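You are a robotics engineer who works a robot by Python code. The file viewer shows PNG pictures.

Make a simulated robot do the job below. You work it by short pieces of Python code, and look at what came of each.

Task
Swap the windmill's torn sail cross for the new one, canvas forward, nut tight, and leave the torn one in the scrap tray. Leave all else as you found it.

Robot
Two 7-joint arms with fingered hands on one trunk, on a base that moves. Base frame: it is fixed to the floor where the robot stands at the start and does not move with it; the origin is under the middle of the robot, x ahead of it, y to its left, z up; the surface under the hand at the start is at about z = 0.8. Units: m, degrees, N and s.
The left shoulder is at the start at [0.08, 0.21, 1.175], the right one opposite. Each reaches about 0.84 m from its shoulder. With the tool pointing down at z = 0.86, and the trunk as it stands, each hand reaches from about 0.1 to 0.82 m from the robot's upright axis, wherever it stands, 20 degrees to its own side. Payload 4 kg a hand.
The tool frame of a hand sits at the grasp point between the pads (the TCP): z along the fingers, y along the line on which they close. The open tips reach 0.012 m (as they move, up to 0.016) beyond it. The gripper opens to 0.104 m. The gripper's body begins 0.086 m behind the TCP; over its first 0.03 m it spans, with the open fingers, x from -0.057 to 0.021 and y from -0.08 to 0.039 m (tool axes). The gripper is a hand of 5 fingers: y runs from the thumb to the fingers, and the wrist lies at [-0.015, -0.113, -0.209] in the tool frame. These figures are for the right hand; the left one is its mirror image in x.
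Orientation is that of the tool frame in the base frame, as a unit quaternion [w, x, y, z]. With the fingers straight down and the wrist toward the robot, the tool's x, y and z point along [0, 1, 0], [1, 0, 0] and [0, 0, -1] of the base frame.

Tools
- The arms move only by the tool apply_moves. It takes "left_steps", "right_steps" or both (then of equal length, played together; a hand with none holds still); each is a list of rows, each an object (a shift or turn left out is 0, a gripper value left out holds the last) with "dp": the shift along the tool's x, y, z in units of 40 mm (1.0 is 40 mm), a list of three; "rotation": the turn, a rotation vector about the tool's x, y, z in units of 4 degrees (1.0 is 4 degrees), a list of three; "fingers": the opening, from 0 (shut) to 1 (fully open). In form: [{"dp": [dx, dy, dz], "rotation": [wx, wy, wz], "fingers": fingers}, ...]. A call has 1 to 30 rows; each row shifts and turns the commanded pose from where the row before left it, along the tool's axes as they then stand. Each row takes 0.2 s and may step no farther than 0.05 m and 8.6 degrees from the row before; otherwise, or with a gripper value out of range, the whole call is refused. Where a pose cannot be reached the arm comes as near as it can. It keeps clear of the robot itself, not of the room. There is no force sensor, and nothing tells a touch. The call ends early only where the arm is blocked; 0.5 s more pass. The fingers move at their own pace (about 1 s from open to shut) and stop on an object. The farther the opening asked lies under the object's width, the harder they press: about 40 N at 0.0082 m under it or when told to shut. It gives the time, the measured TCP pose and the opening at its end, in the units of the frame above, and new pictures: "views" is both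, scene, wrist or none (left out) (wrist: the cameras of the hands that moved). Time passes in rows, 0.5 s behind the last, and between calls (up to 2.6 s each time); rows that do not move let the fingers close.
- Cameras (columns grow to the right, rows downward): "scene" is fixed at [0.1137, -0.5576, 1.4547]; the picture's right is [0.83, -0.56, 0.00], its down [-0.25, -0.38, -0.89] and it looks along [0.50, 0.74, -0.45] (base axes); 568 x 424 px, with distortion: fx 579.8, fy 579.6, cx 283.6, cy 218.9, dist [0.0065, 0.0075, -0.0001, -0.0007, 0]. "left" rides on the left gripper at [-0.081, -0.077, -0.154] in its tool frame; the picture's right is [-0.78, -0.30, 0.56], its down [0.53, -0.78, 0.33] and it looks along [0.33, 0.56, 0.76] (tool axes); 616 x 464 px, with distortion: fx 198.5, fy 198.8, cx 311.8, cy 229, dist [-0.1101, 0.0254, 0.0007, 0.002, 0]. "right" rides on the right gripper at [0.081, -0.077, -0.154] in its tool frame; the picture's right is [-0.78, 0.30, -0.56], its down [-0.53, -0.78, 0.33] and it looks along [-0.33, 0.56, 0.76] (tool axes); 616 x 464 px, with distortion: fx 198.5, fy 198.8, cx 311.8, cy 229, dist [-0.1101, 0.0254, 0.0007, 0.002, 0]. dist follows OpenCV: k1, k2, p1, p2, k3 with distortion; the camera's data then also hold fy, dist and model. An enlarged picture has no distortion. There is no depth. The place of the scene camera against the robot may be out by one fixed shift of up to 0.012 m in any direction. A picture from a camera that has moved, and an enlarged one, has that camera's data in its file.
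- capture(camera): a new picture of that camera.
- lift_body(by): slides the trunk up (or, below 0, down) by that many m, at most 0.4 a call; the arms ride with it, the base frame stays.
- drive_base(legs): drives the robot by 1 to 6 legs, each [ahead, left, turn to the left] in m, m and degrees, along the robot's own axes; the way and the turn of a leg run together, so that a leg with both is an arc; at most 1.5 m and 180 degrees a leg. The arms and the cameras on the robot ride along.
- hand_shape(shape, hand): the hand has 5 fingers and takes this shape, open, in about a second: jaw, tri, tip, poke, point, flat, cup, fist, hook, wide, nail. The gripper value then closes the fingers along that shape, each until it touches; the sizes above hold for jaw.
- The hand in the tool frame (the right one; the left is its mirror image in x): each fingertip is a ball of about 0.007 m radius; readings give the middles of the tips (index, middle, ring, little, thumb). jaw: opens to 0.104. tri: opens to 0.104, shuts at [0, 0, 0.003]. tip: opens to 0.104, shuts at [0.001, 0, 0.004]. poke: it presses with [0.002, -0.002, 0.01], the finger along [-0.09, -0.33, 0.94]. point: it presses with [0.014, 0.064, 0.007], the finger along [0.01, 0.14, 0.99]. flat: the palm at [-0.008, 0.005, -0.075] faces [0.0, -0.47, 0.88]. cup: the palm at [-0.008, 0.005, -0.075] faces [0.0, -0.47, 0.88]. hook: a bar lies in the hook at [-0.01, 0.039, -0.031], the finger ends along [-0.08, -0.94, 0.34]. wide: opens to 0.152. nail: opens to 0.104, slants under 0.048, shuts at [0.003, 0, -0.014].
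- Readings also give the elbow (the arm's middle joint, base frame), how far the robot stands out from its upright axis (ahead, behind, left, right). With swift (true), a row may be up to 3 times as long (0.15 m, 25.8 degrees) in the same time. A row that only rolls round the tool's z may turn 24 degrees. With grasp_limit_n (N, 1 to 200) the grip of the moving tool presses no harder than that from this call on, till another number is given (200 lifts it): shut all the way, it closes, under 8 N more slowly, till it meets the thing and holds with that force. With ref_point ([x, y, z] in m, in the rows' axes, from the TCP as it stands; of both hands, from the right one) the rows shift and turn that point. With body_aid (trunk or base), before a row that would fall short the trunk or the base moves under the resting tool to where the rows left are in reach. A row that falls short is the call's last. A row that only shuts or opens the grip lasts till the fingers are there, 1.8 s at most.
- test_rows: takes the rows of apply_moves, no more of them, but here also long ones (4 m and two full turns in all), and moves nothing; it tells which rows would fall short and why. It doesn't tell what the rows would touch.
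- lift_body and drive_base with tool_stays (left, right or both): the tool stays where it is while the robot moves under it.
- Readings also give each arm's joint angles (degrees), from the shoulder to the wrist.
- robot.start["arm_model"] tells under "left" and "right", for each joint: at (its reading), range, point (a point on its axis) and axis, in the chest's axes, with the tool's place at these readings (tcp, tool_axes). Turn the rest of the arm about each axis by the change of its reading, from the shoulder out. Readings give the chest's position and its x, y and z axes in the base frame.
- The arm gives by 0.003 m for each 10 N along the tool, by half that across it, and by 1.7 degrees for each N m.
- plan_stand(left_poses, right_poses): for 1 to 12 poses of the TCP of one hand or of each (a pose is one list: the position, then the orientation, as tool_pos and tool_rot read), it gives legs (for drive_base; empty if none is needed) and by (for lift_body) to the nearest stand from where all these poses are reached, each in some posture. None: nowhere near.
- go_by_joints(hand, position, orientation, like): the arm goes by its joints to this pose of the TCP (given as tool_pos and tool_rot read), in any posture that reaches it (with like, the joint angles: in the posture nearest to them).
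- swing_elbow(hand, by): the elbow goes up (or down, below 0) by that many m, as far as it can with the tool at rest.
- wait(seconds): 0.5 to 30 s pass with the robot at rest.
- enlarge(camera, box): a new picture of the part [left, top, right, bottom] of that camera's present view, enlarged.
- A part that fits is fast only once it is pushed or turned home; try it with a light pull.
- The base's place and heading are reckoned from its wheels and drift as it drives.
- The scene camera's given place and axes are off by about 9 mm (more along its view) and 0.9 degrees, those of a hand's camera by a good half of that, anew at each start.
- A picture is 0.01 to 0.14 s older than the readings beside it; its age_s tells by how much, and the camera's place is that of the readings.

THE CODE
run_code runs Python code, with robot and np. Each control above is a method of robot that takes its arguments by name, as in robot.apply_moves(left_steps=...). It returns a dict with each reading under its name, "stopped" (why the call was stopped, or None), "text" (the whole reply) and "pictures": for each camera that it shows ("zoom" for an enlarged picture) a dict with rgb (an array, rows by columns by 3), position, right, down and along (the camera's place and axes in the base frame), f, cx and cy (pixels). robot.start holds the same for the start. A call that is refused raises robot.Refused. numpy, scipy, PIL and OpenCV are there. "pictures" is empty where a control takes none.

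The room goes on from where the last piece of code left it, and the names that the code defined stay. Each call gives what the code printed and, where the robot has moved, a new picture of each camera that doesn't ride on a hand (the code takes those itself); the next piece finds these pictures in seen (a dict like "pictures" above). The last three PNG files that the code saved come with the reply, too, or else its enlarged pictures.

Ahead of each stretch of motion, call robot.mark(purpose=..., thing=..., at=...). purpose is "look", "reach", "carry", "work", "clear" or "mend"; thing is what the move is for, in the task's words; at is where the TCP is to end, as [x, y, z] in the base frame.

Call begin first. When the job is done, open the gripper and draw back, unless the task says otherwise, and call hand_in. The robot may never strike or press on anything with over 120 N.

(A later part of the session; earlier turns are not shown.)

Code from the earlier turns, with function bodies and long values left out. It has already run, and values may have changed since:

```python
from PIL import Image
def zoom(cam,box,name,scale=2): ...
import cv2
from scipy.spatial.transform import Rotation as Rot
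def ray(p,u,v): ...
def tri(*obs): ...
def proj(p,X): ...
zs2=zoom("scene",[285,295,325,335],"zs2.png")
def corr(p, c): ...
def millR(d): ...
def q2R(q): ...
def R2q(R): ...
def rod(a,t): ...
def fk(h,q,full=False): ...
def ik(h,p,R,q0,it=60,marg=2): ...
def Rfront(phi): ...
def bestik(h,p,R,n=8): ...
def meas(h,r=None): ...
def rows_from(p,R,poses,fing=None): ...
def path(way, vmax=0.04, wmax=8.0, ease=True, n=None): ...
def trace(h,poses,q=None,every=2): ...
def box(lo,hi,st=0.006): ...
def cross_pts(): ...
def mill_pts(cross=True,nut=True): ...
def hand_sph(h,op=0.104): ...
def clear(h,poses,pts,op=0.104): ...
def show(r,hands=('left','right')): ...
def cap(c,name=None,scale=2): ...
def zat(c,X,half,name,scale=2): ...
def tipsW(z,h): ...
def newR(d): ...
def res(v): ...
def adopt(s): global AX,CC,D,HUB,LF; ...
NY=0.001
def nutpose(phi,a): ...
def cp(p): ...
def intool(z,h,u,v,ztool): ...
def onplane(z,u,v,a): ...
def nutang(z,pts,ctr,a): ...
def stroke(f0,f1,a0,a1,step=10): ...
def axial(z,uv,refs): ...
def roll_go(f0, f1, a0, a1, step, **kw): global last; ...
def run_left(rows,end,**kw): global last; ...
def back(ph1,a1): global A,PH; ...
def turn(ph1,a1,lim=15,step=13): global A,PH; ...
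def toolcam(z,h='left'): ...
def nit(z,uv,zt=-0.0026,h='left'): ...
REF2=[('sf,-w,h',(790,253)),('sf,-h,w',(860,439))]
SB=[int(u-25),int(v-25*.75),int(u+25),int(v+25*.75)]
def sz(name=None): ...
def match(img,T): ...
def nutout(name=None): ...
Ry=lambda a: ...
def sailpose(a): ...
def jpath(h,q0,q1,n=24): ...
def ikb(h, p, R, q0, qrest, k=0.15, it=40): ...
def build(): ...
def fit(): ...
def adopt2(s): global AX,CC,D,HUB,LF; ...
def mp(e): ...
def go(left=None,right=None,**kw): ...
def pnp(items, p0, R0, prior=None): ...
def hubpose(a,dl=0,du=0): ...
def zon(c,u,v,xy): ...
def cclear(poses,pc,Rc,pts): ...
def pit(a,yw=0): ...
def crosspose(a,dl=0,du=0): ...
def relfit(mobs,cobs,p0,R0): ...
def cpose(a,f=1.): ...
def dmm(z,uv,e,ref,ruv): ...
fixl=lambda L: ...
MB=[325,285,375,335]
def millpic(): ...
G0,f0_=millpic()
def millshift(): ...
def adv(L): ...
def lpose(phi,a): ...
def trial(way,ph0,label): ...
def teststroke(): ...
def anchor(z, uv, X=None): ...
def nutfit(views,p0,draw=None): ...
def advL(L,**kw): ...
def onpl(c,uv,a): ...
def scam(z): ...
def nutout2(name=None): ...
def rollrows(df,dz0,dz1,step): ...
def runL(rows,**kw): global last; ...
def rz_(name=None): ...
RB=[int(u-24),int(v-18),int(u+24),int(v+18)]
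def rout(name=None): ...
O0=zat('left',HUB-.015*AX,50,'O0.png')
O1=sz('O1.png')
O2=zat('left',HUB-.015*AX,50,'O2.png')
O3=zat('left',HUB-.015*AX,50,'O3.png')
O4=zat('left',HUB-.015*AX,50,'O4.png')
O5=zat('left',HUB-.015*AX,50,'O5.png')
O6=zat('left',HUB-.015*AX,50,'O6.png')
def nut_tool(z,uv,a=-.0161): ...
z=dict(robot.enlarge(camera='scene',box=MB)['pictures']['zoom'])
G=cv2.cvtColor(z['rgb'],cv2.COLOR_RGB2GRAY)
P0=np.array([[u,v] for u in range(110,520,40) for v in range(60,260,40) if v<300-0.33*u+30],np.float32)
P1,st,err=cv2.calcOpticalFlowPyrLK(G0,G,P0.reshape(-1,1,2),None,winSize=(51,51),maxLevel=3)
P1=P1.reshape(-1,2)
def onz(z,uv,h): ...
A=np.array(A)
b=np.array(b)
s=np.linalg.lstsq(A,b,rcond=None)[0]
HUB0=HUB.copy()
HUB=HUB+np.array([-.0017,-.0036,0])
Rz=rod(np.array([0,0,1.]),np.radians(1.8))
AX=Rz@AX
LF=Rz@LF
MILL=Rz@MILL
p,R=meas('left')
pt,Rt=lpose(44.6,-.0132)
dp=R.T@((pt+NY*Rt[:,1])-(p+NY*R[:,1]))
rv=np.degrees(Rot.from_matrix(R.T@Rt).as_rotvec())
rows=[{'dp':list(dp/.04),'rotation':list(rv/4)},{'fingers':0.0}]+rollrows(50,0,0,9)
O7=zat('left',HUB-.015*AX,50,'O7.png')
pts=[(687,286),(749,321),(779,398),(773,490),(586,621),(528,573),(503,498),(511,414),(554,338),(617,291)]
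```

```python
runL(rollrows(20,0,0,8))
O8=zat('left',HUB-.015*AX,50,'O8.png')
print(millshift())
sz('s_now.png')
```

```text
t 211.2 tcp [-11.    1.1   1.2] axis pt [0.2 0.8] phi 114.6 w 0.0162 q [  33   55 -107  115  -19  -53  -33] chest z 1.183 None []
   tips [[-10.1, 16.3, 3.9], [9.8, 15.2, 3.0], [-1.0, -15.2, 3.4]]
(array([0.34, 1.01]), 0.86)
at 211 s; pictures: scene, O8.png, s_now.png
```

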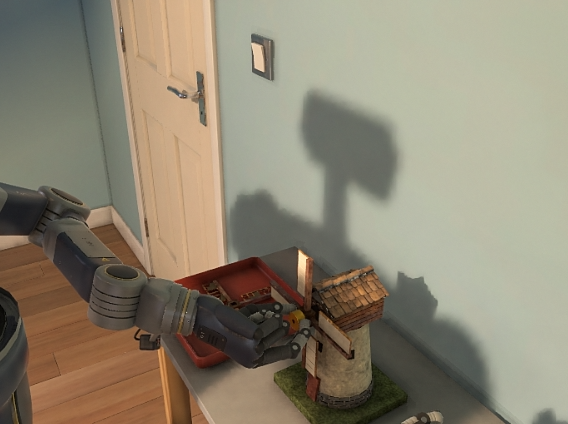

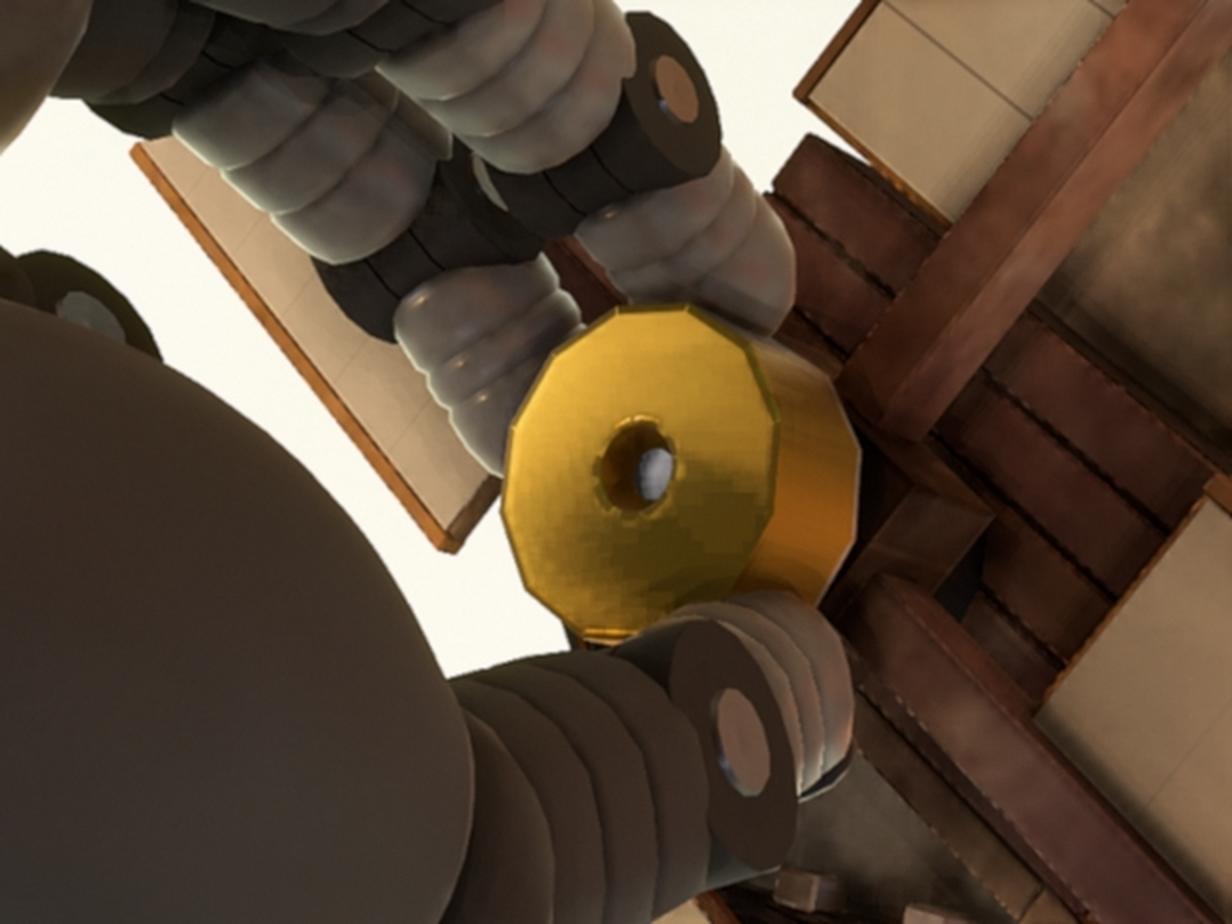

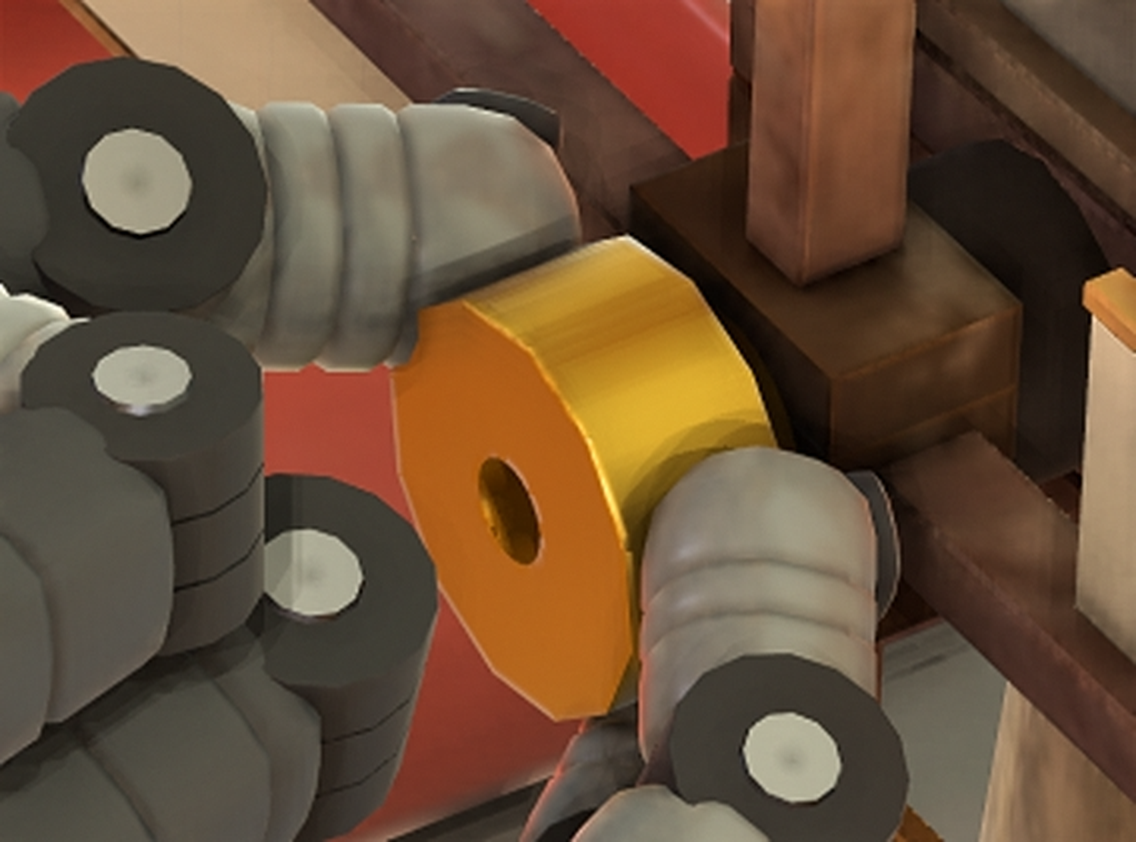

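```python
import os,glob
print(sorted(glob.glob('*.png'))[:200])
def gam(a,g=0.45): return (255*(a/255.)**g).astype(np.uint8)
z=sz();Image.fromarray(gam(z['big'])).save('s_g.png');S8=z
z=rz_();Image.fromarray(gam(z['big'])).save('r_g.png');R8=z
Image.fromarray(gam(O1['big'])).save('o1_g.png')
print(REF2,SB,RB)
```

```text
['A1.png', 'A2.png', 'A3.png', 'B1.png', 'B2.png', 'B3.png', 'C1.png', 'C2.png', 'C3.png', 'D1.png', 'D2.png', 'D3.png', 'E1.png', 'E2.png', 'E3.png', 'F0.png', 'F2.png', 'G1.png', 'G2.png', 'G3.png', 'H1.png', 'H2.png', 'H3.png', 'I1.png', 'I2.png', 'I3.png', 'J1.png', 'J2.png', 'J3.png', 'K1.png', 'K2.png', 'K3.png', 'L0.png', 'L1.png', 'L2.png', 'M0.png', 'M1.png', 'M2.png', 'M3.png', 'N0.png', 'N0l.png', 'N2.png', 'N3.png', 'O0.png', 'O1.png', 'O2.png', 'O3.png', 'O4.png', 'O5.png', 'O6.png', 'O7.png', 'O8.png', 'a1.png', 'a2.png', 'a3.png', 'a4.png', 'a5.png', 'a6.png', 'b1.png', 'b2.png', 'b3.png', 'b4.png', 'b5.png', 'b6.png', 'c1.png', 'c2.png', 'c3.png', 'd1.png', 'd2.png', 'd3.png', 'e0.png', 'e1.png', 'e3.png', 'f0.png', 'f1.png', 'f3.png', 'g0.png', 'g1.png', 'g3.png', 'h0.png', 'h1.png', 'h2.png', 'h3.png', 'h4.png', 'h5.png', 'i0.png', 'i2.png', 'j0.png', 'j1.png', 'j2.png', 'j3.png', 'k1.png', 'left0.png', 'm1.png', 'm2.png', 'm3.png', 'mill.png', 'n1.png', 'n2.png', 'n3.png', 'o1.png', 'o2.png', 'o3.png', 'ov0.png', 'ov1.png', 'ov2.png', 'q1.png', 'q2.png', 'q3.png', 'r1.png', 'r2.png', 'r3.png', 'r_now.png', 'right0.png', 's1.png', 's2.png', 's3.png', 's_now.png', 't1.png', 't2.png', 't3.png', 'u1.png', 'u2.png', 'u3.png', 'v1.png', 'w1.png', 'w2.png', 'w3.png', 'x0.png', 'x1.png', 'x2.png', 'y1.png', 'y2.png', 'y3.png', 'y4.png', 'z.png', 'z1.png', 'z2.png', 'z3.png', 'zl.png', 'zl2.png', 'zl3.png', 'zn.png', 'zn2.png', 'zr.png', 'zr2.png',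 'zs.png', 'zs2.png']
[('sf,-w,h', (790, 253)), ('sf,-h,w', (860, 439))] [271, 299, 321, 336] [229, 76, 277, 112]
at 211 s; pictures: s_g.png, r_g.png, o1_g.png
```

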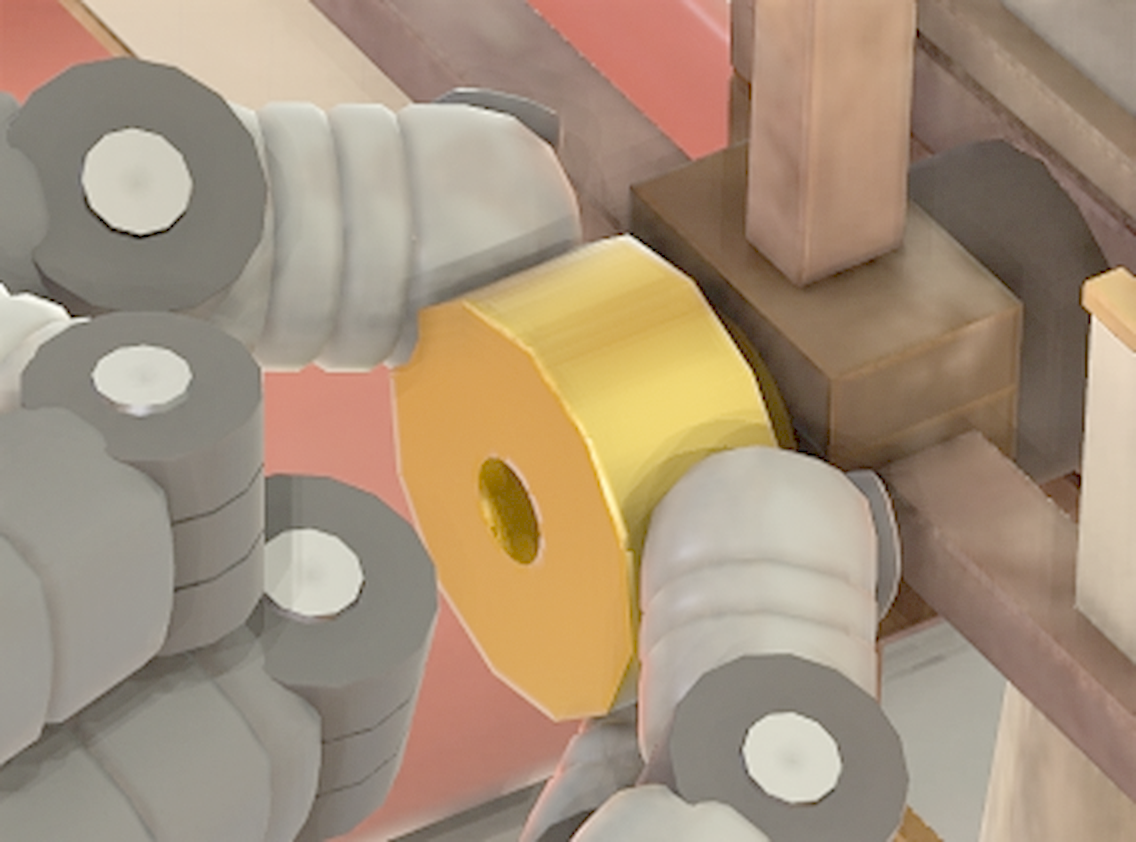

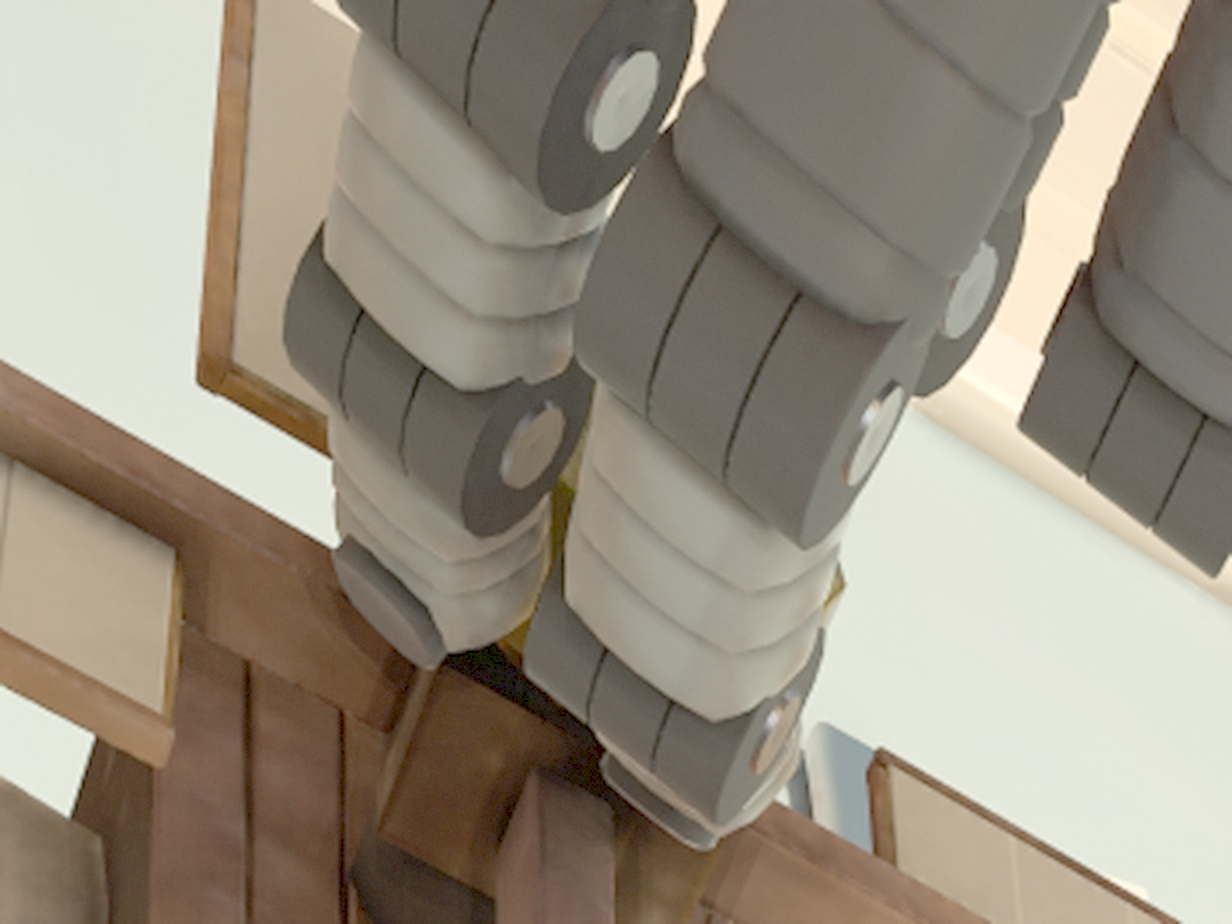

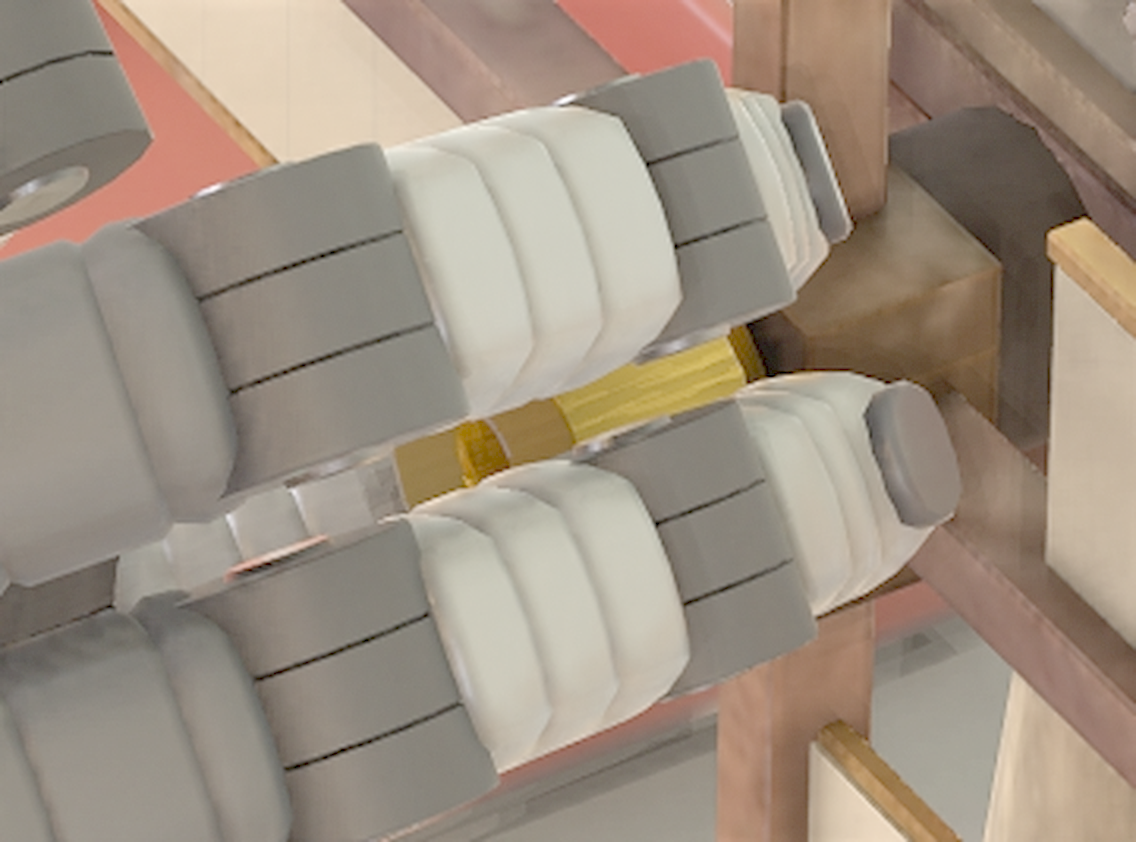

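```python
fs=sorted(glob.glob('*.png'),key=os.path.getmtime)
print(fs[:40])
W=Image.new('RGB',(6*300,4*225))
from PIL import ImageDraw
for i,f in enumerate(fs[:24]):
    im=Image.open(f).convert('RGB').resize((300,225));ImageDraw.Draw(im).text((4,4),f,fill=(255,255,0));W.paste(im,((i%6)*300,(i//6)*225))
W.save('sheet.png')
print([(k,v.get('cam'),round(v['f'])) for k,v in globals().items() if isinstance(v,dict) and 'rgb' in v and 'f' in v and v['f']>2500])
```

```text
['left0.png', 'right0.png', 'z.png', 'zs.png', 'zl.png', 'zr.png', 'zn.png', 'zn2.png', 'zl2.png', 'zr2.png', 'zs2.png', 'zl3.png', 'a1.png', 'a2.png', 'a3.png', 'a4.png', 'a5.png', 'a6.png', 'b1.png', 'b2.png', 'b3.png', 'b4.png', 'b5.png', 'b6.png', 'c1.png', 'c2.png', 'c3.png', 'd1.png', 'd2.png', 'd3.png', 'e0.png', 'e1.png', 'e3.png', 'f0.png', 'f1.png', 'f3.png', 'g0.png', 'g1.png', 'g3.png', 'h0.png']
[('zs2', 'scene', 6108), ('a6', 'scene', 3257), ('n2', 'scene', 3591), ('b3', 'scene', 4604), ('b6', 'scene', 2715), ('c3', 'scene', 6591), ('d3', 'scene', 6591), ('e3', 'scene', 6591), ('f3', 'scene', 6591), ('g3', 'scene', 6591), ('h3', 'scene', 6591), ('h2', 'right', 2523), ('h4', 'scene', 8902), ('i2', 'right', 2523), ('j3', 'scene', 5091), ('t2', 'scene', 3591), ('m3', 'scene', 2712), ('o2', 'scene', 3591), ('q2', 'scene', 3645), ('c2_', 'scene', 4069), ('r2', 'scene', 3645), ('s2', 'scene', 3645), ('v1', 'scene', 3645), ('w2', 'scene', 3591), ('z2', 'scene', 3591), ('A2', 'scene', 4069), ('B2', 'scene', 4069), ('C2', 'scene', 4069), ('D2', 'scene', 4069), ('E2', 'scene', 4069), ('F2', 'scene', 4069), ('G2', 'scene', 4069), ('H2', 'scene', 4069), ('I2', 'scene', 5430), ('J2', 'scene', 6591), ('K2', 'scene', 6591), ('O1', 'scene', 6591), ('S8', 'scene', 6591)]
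at 211 s; pictures: sheet.png
```

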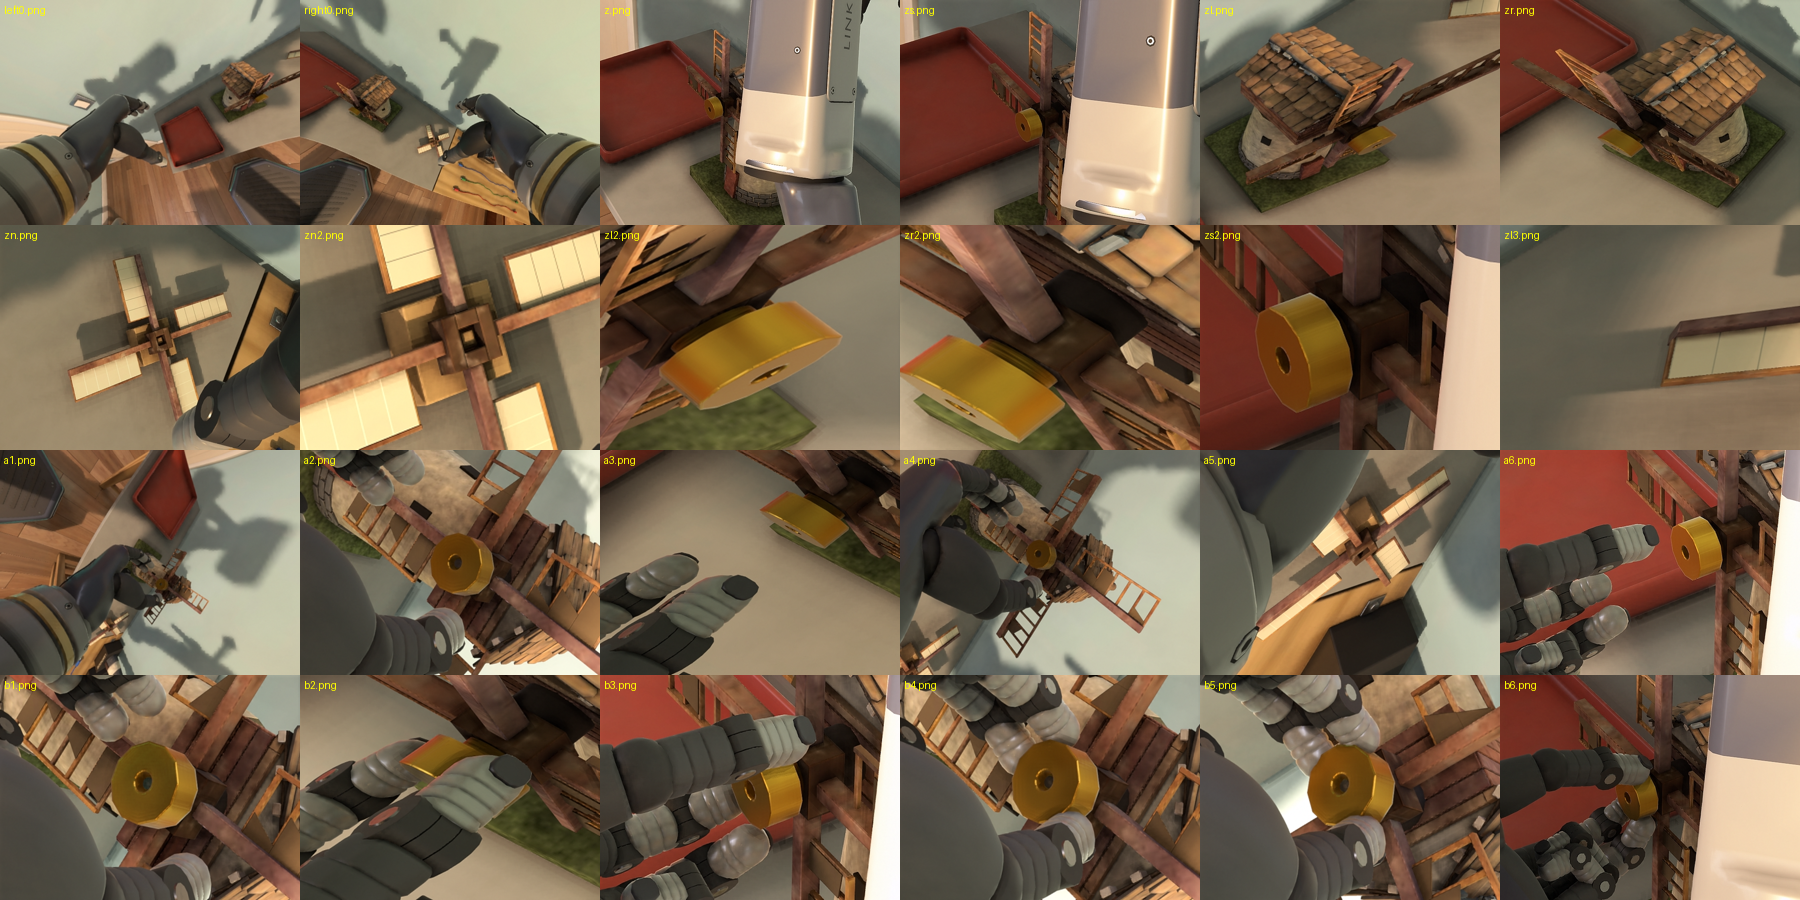

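```python
def rewarp(z,ref):
    s=2*ref['f']/z['f']
    M=np.array([[s,0,2*ref['cx']+.5-s*z['cx']],[0,s,2*ref['cy']+.5-s*z['cy']]])
    return cv2.warpAffine(z['rgb'],M,(ref['big'].shape[1],ref['big'].shape[0]),flags=cv2.INTER_CUBIC)
ORIG=rewarp(zs2,S8);Image.fromarray(gam(ORIG)).save('orig_g.png')
Image.fromarray(gam(np.array(Image.open('zr2.png').convert('RGB')))).save('zr2_g.png')
```

```text
at 211 s; pictures: orig_g.png, zr2_g.png
```

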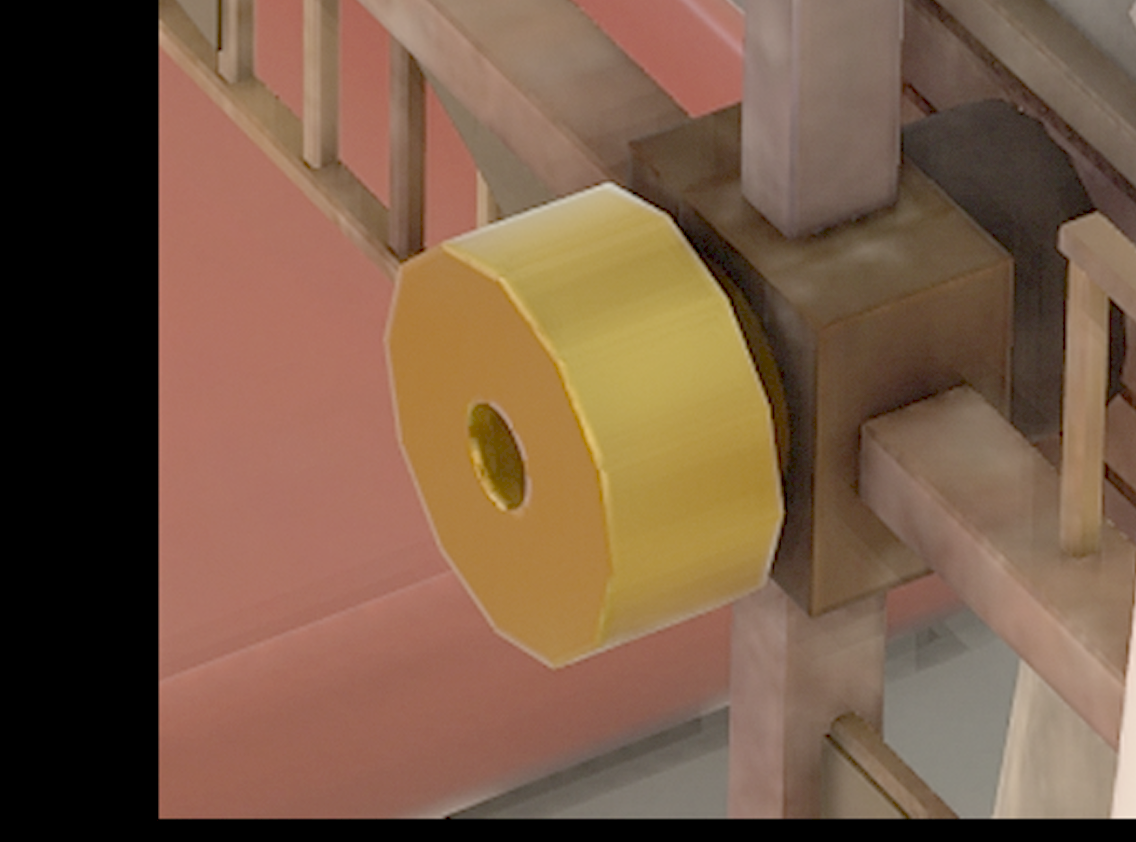

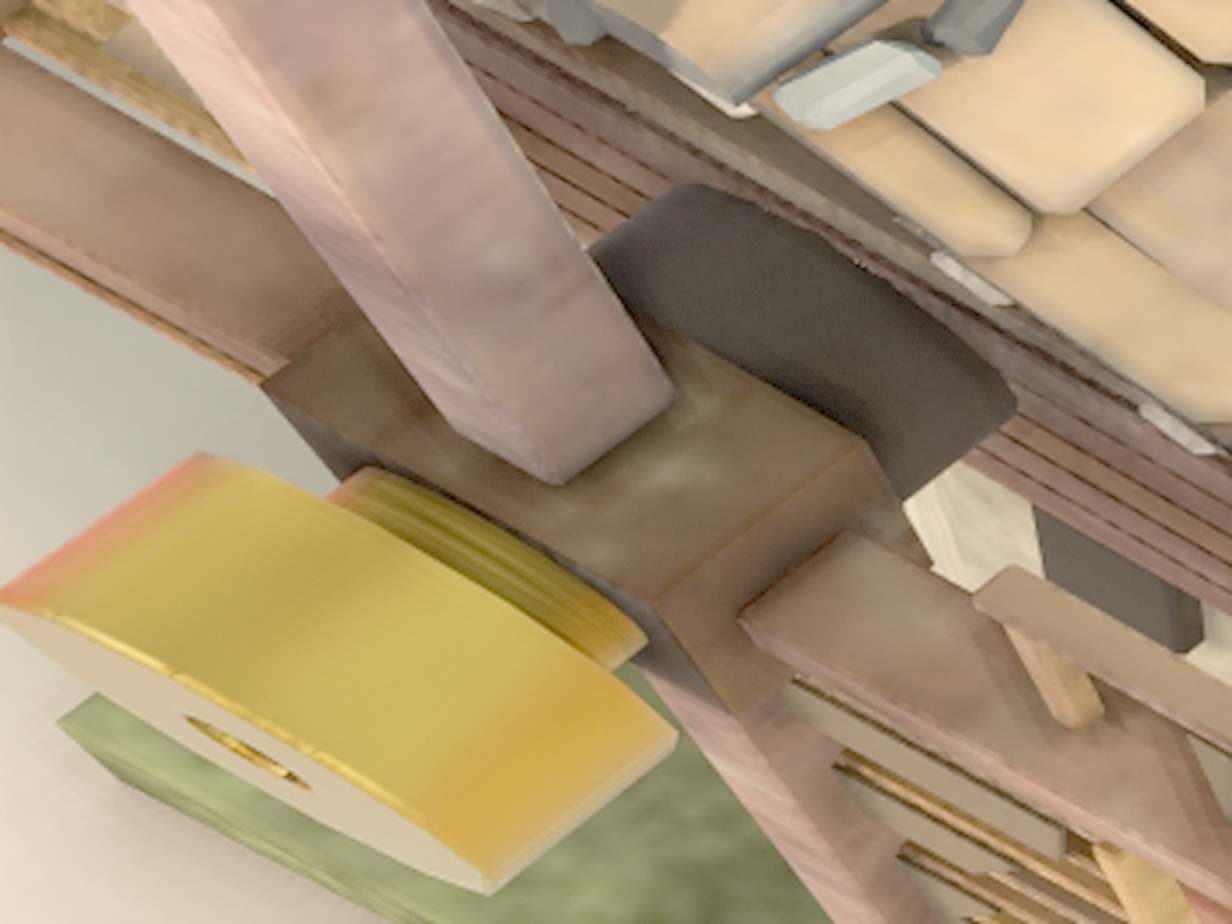

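```python
pts=[(688,305),(749,340),(779,418),(773,511),(582,640),(526,592),(502,515),(510,429),(553,353),(616,307)]
print(nutang(O8,pts,(636,467),-.0161),nut_tool(O8,(636,467)))
runL(rollrows(40,0,0,8))
O9=zat('left',HUB-.015*AX,50,'O9.png')
print(millshift())
S9=sz();Image.fromarray(gam(S9['big'])).save('s_g.png')
R9=rz_();Image.fromarray(gam(R9['big'])).save('r_g.png')
```

```text
(array([ 1.7, -0.7]), np.float64(6.5), np.float64(13.26)) [-2.   0.3 -5.1]
t 212.5 tcp [-12.3   1.4   1.9] axis pt [0.9 1. ] phi 154.4 w 0.0162 q [  12   73 -101  112   13  -81  -60] chest z 1.184 None []
   tips [[-10.4, 17.3, 4.6], [9.9, 15.0, 4.2], [0.7, -15.2, 3.2]]
(array([0.34, 1.01]), 0.86)
at 212 s; pictures: scene, O9.png, s_g.png, r_g.png
```

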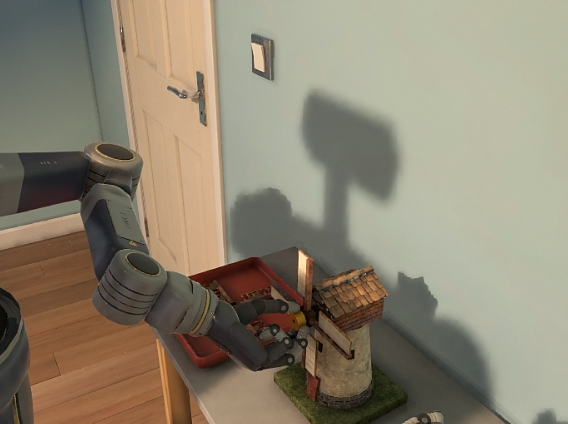

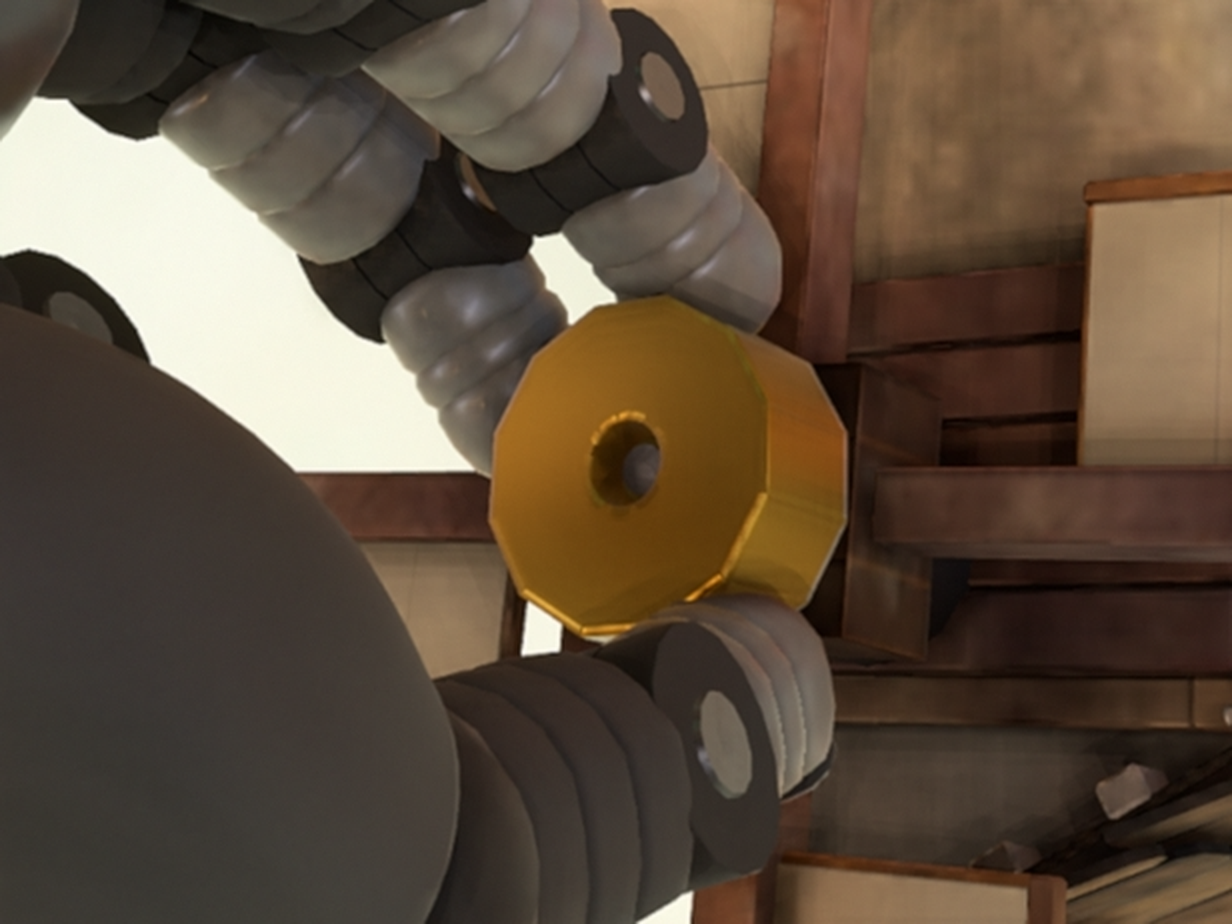

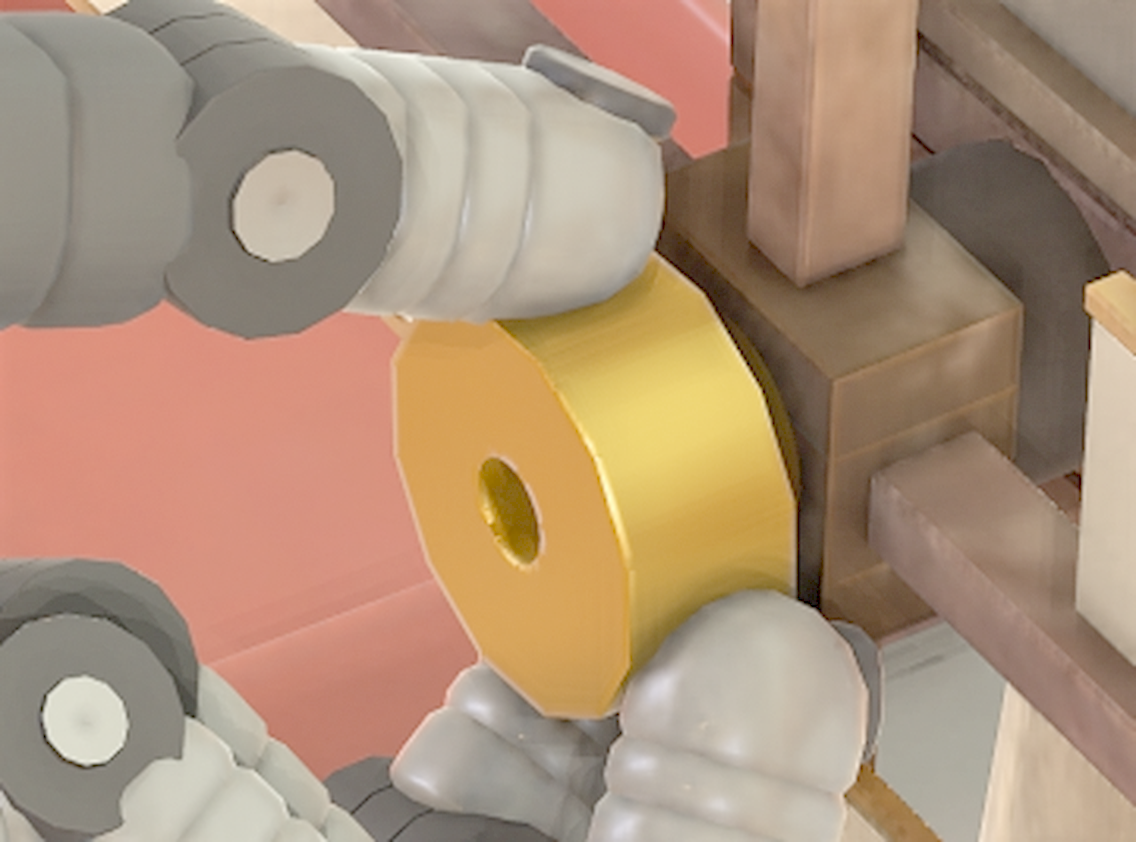

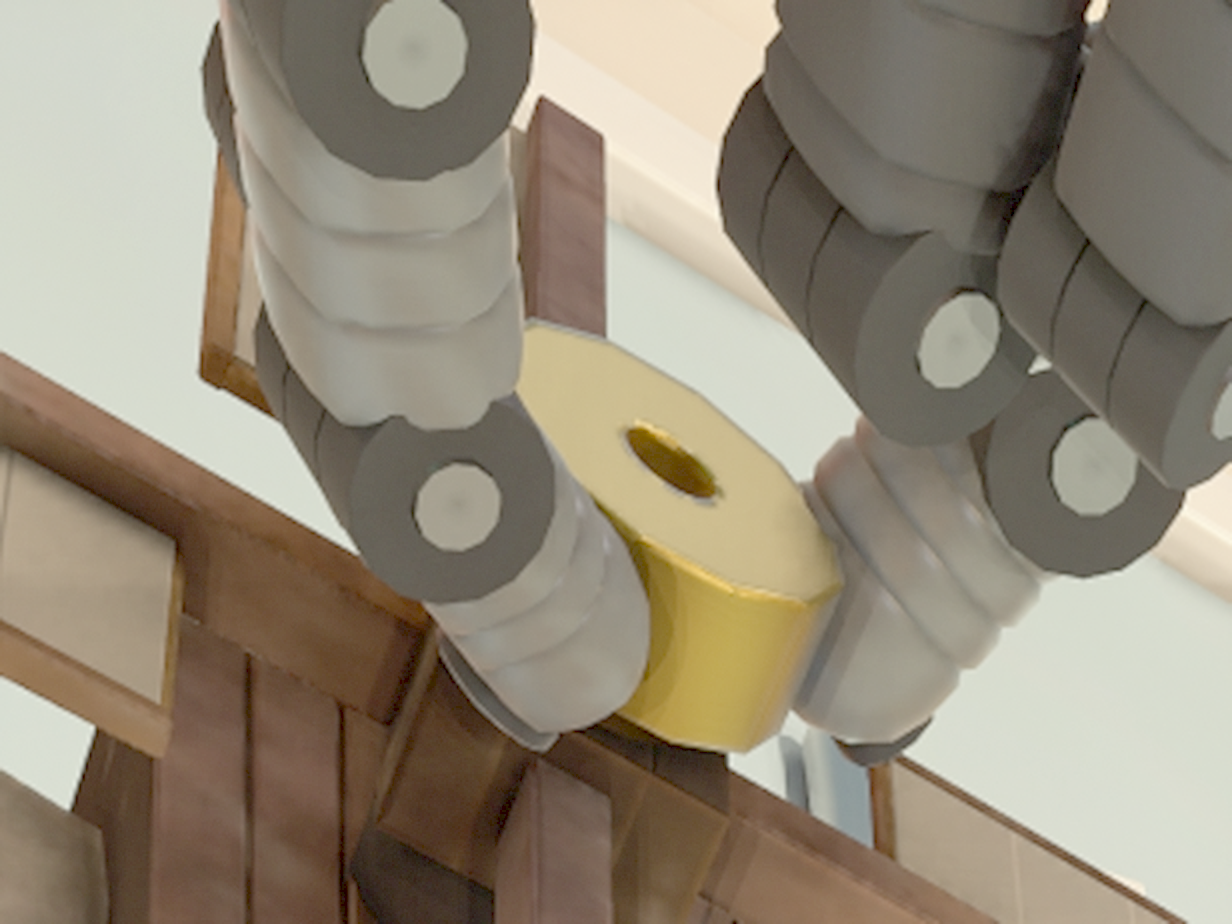

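```python
L=[('O0',O0,(609,487)),('O2',O2,(625,467)),('O3',O3,(593,463)),('O4',O4,(589,475)),('O5',O5,(581,504)),('O6',O6,(626,412)),('O7',O7,(638,453)),('O8',O8,(636,467)),('O9',O9,(626,463))]
for n in ('b1','b4','b5','N0','N2','M2','M0','L0','L1','K1','J1'):
    z=globals().get(n)
    if isinstance(z,dict): print(n,z.get('cam'),round(z['f']),z.get('scale'),z['rgb'].shape)
W=Image.new('RGB',(3*420,3*420))
for i,(n,z,c) in enumerate(L):
    im=Image.fromarray(gam(z['rgb'],.55)).resize((1232,924),Image.LANCZOS).crop((c[0]-70,c[1]-70,c[0]+70,c[1]+70)).resize((420,420),Image.LANCZOS)
    d=ImageDraw.Draw(im);d.text((4,4),n,fill=(255,255,255));d.line((210,0,210,20),fill=(0,255,0));d.line((0,210,20,210),fill=(0,255,0));W.paste(im,((i%3)*420,(i//3)*420))
W.save('sheet.png')
```

```text
b1 left 1194 2 (462, 616, 3)
b4 left 1194 2 (462, 616, 3)
b5 left 1194 2 (462, 616, 3)
N0 left 1195 2 (462, 616, 3)
N2 left 1195 2 (462, 616, 3)
M2 left 1194 2 (462, 616, 3)
L0 left 198 2 (464, 616, 3)
K1 left 1194 2 (462, 616, 3)
J1 left 1194 2 (462, 616, 3)
at 212 s; pictures: sheet.png
```

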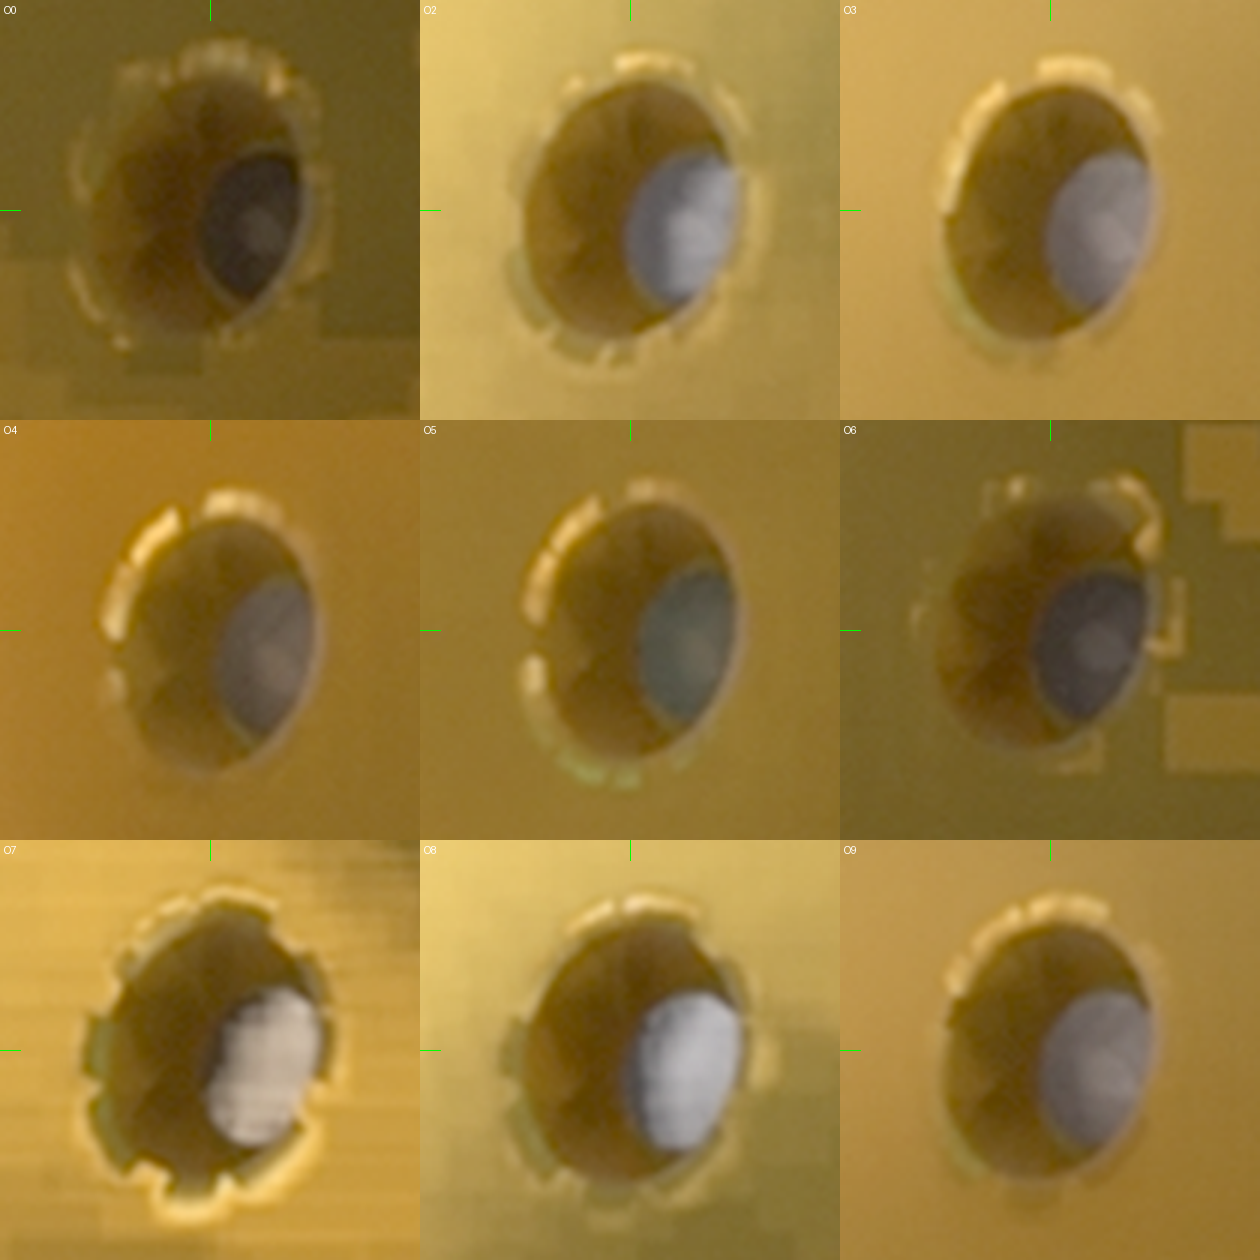

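```python
L2=['b1','b4','b5','J1','K1','M2','N0','N2','O9']
W=Image.new('RGB',(3*480,3*480))
for i,n in enumerate(L2):
    z=globals()[n];c=proj(cp(z),(HUB if n=='O9' else HUB0)-.0161*AX).round().astype(int)
    im=Image.fromarray(gam(z['rgb'],.55)).resize((1232,924),Image.LANCZOS).crop((c[0]-80,c[1]-80,c[0]+80,c[1]+80)).resize((480,480),Image.LANCZOS)
    d=ImageDraw.Draw(im);d.text((4,4),n,fill=(255,255,255));W.paste(im,((i%3)*480,(i//3)*480));print(n,c)
W.save('sheet.png')
```

```text
b1 [571 454]
b4 [559 452]
b5 [557 453]
J1 [623 455]
K1 [612 465]
M2 [614 466]
N0 [621 456]
N2 [609 458]
O9 [616 457]
at 212 s; pictures: sheet.png
```

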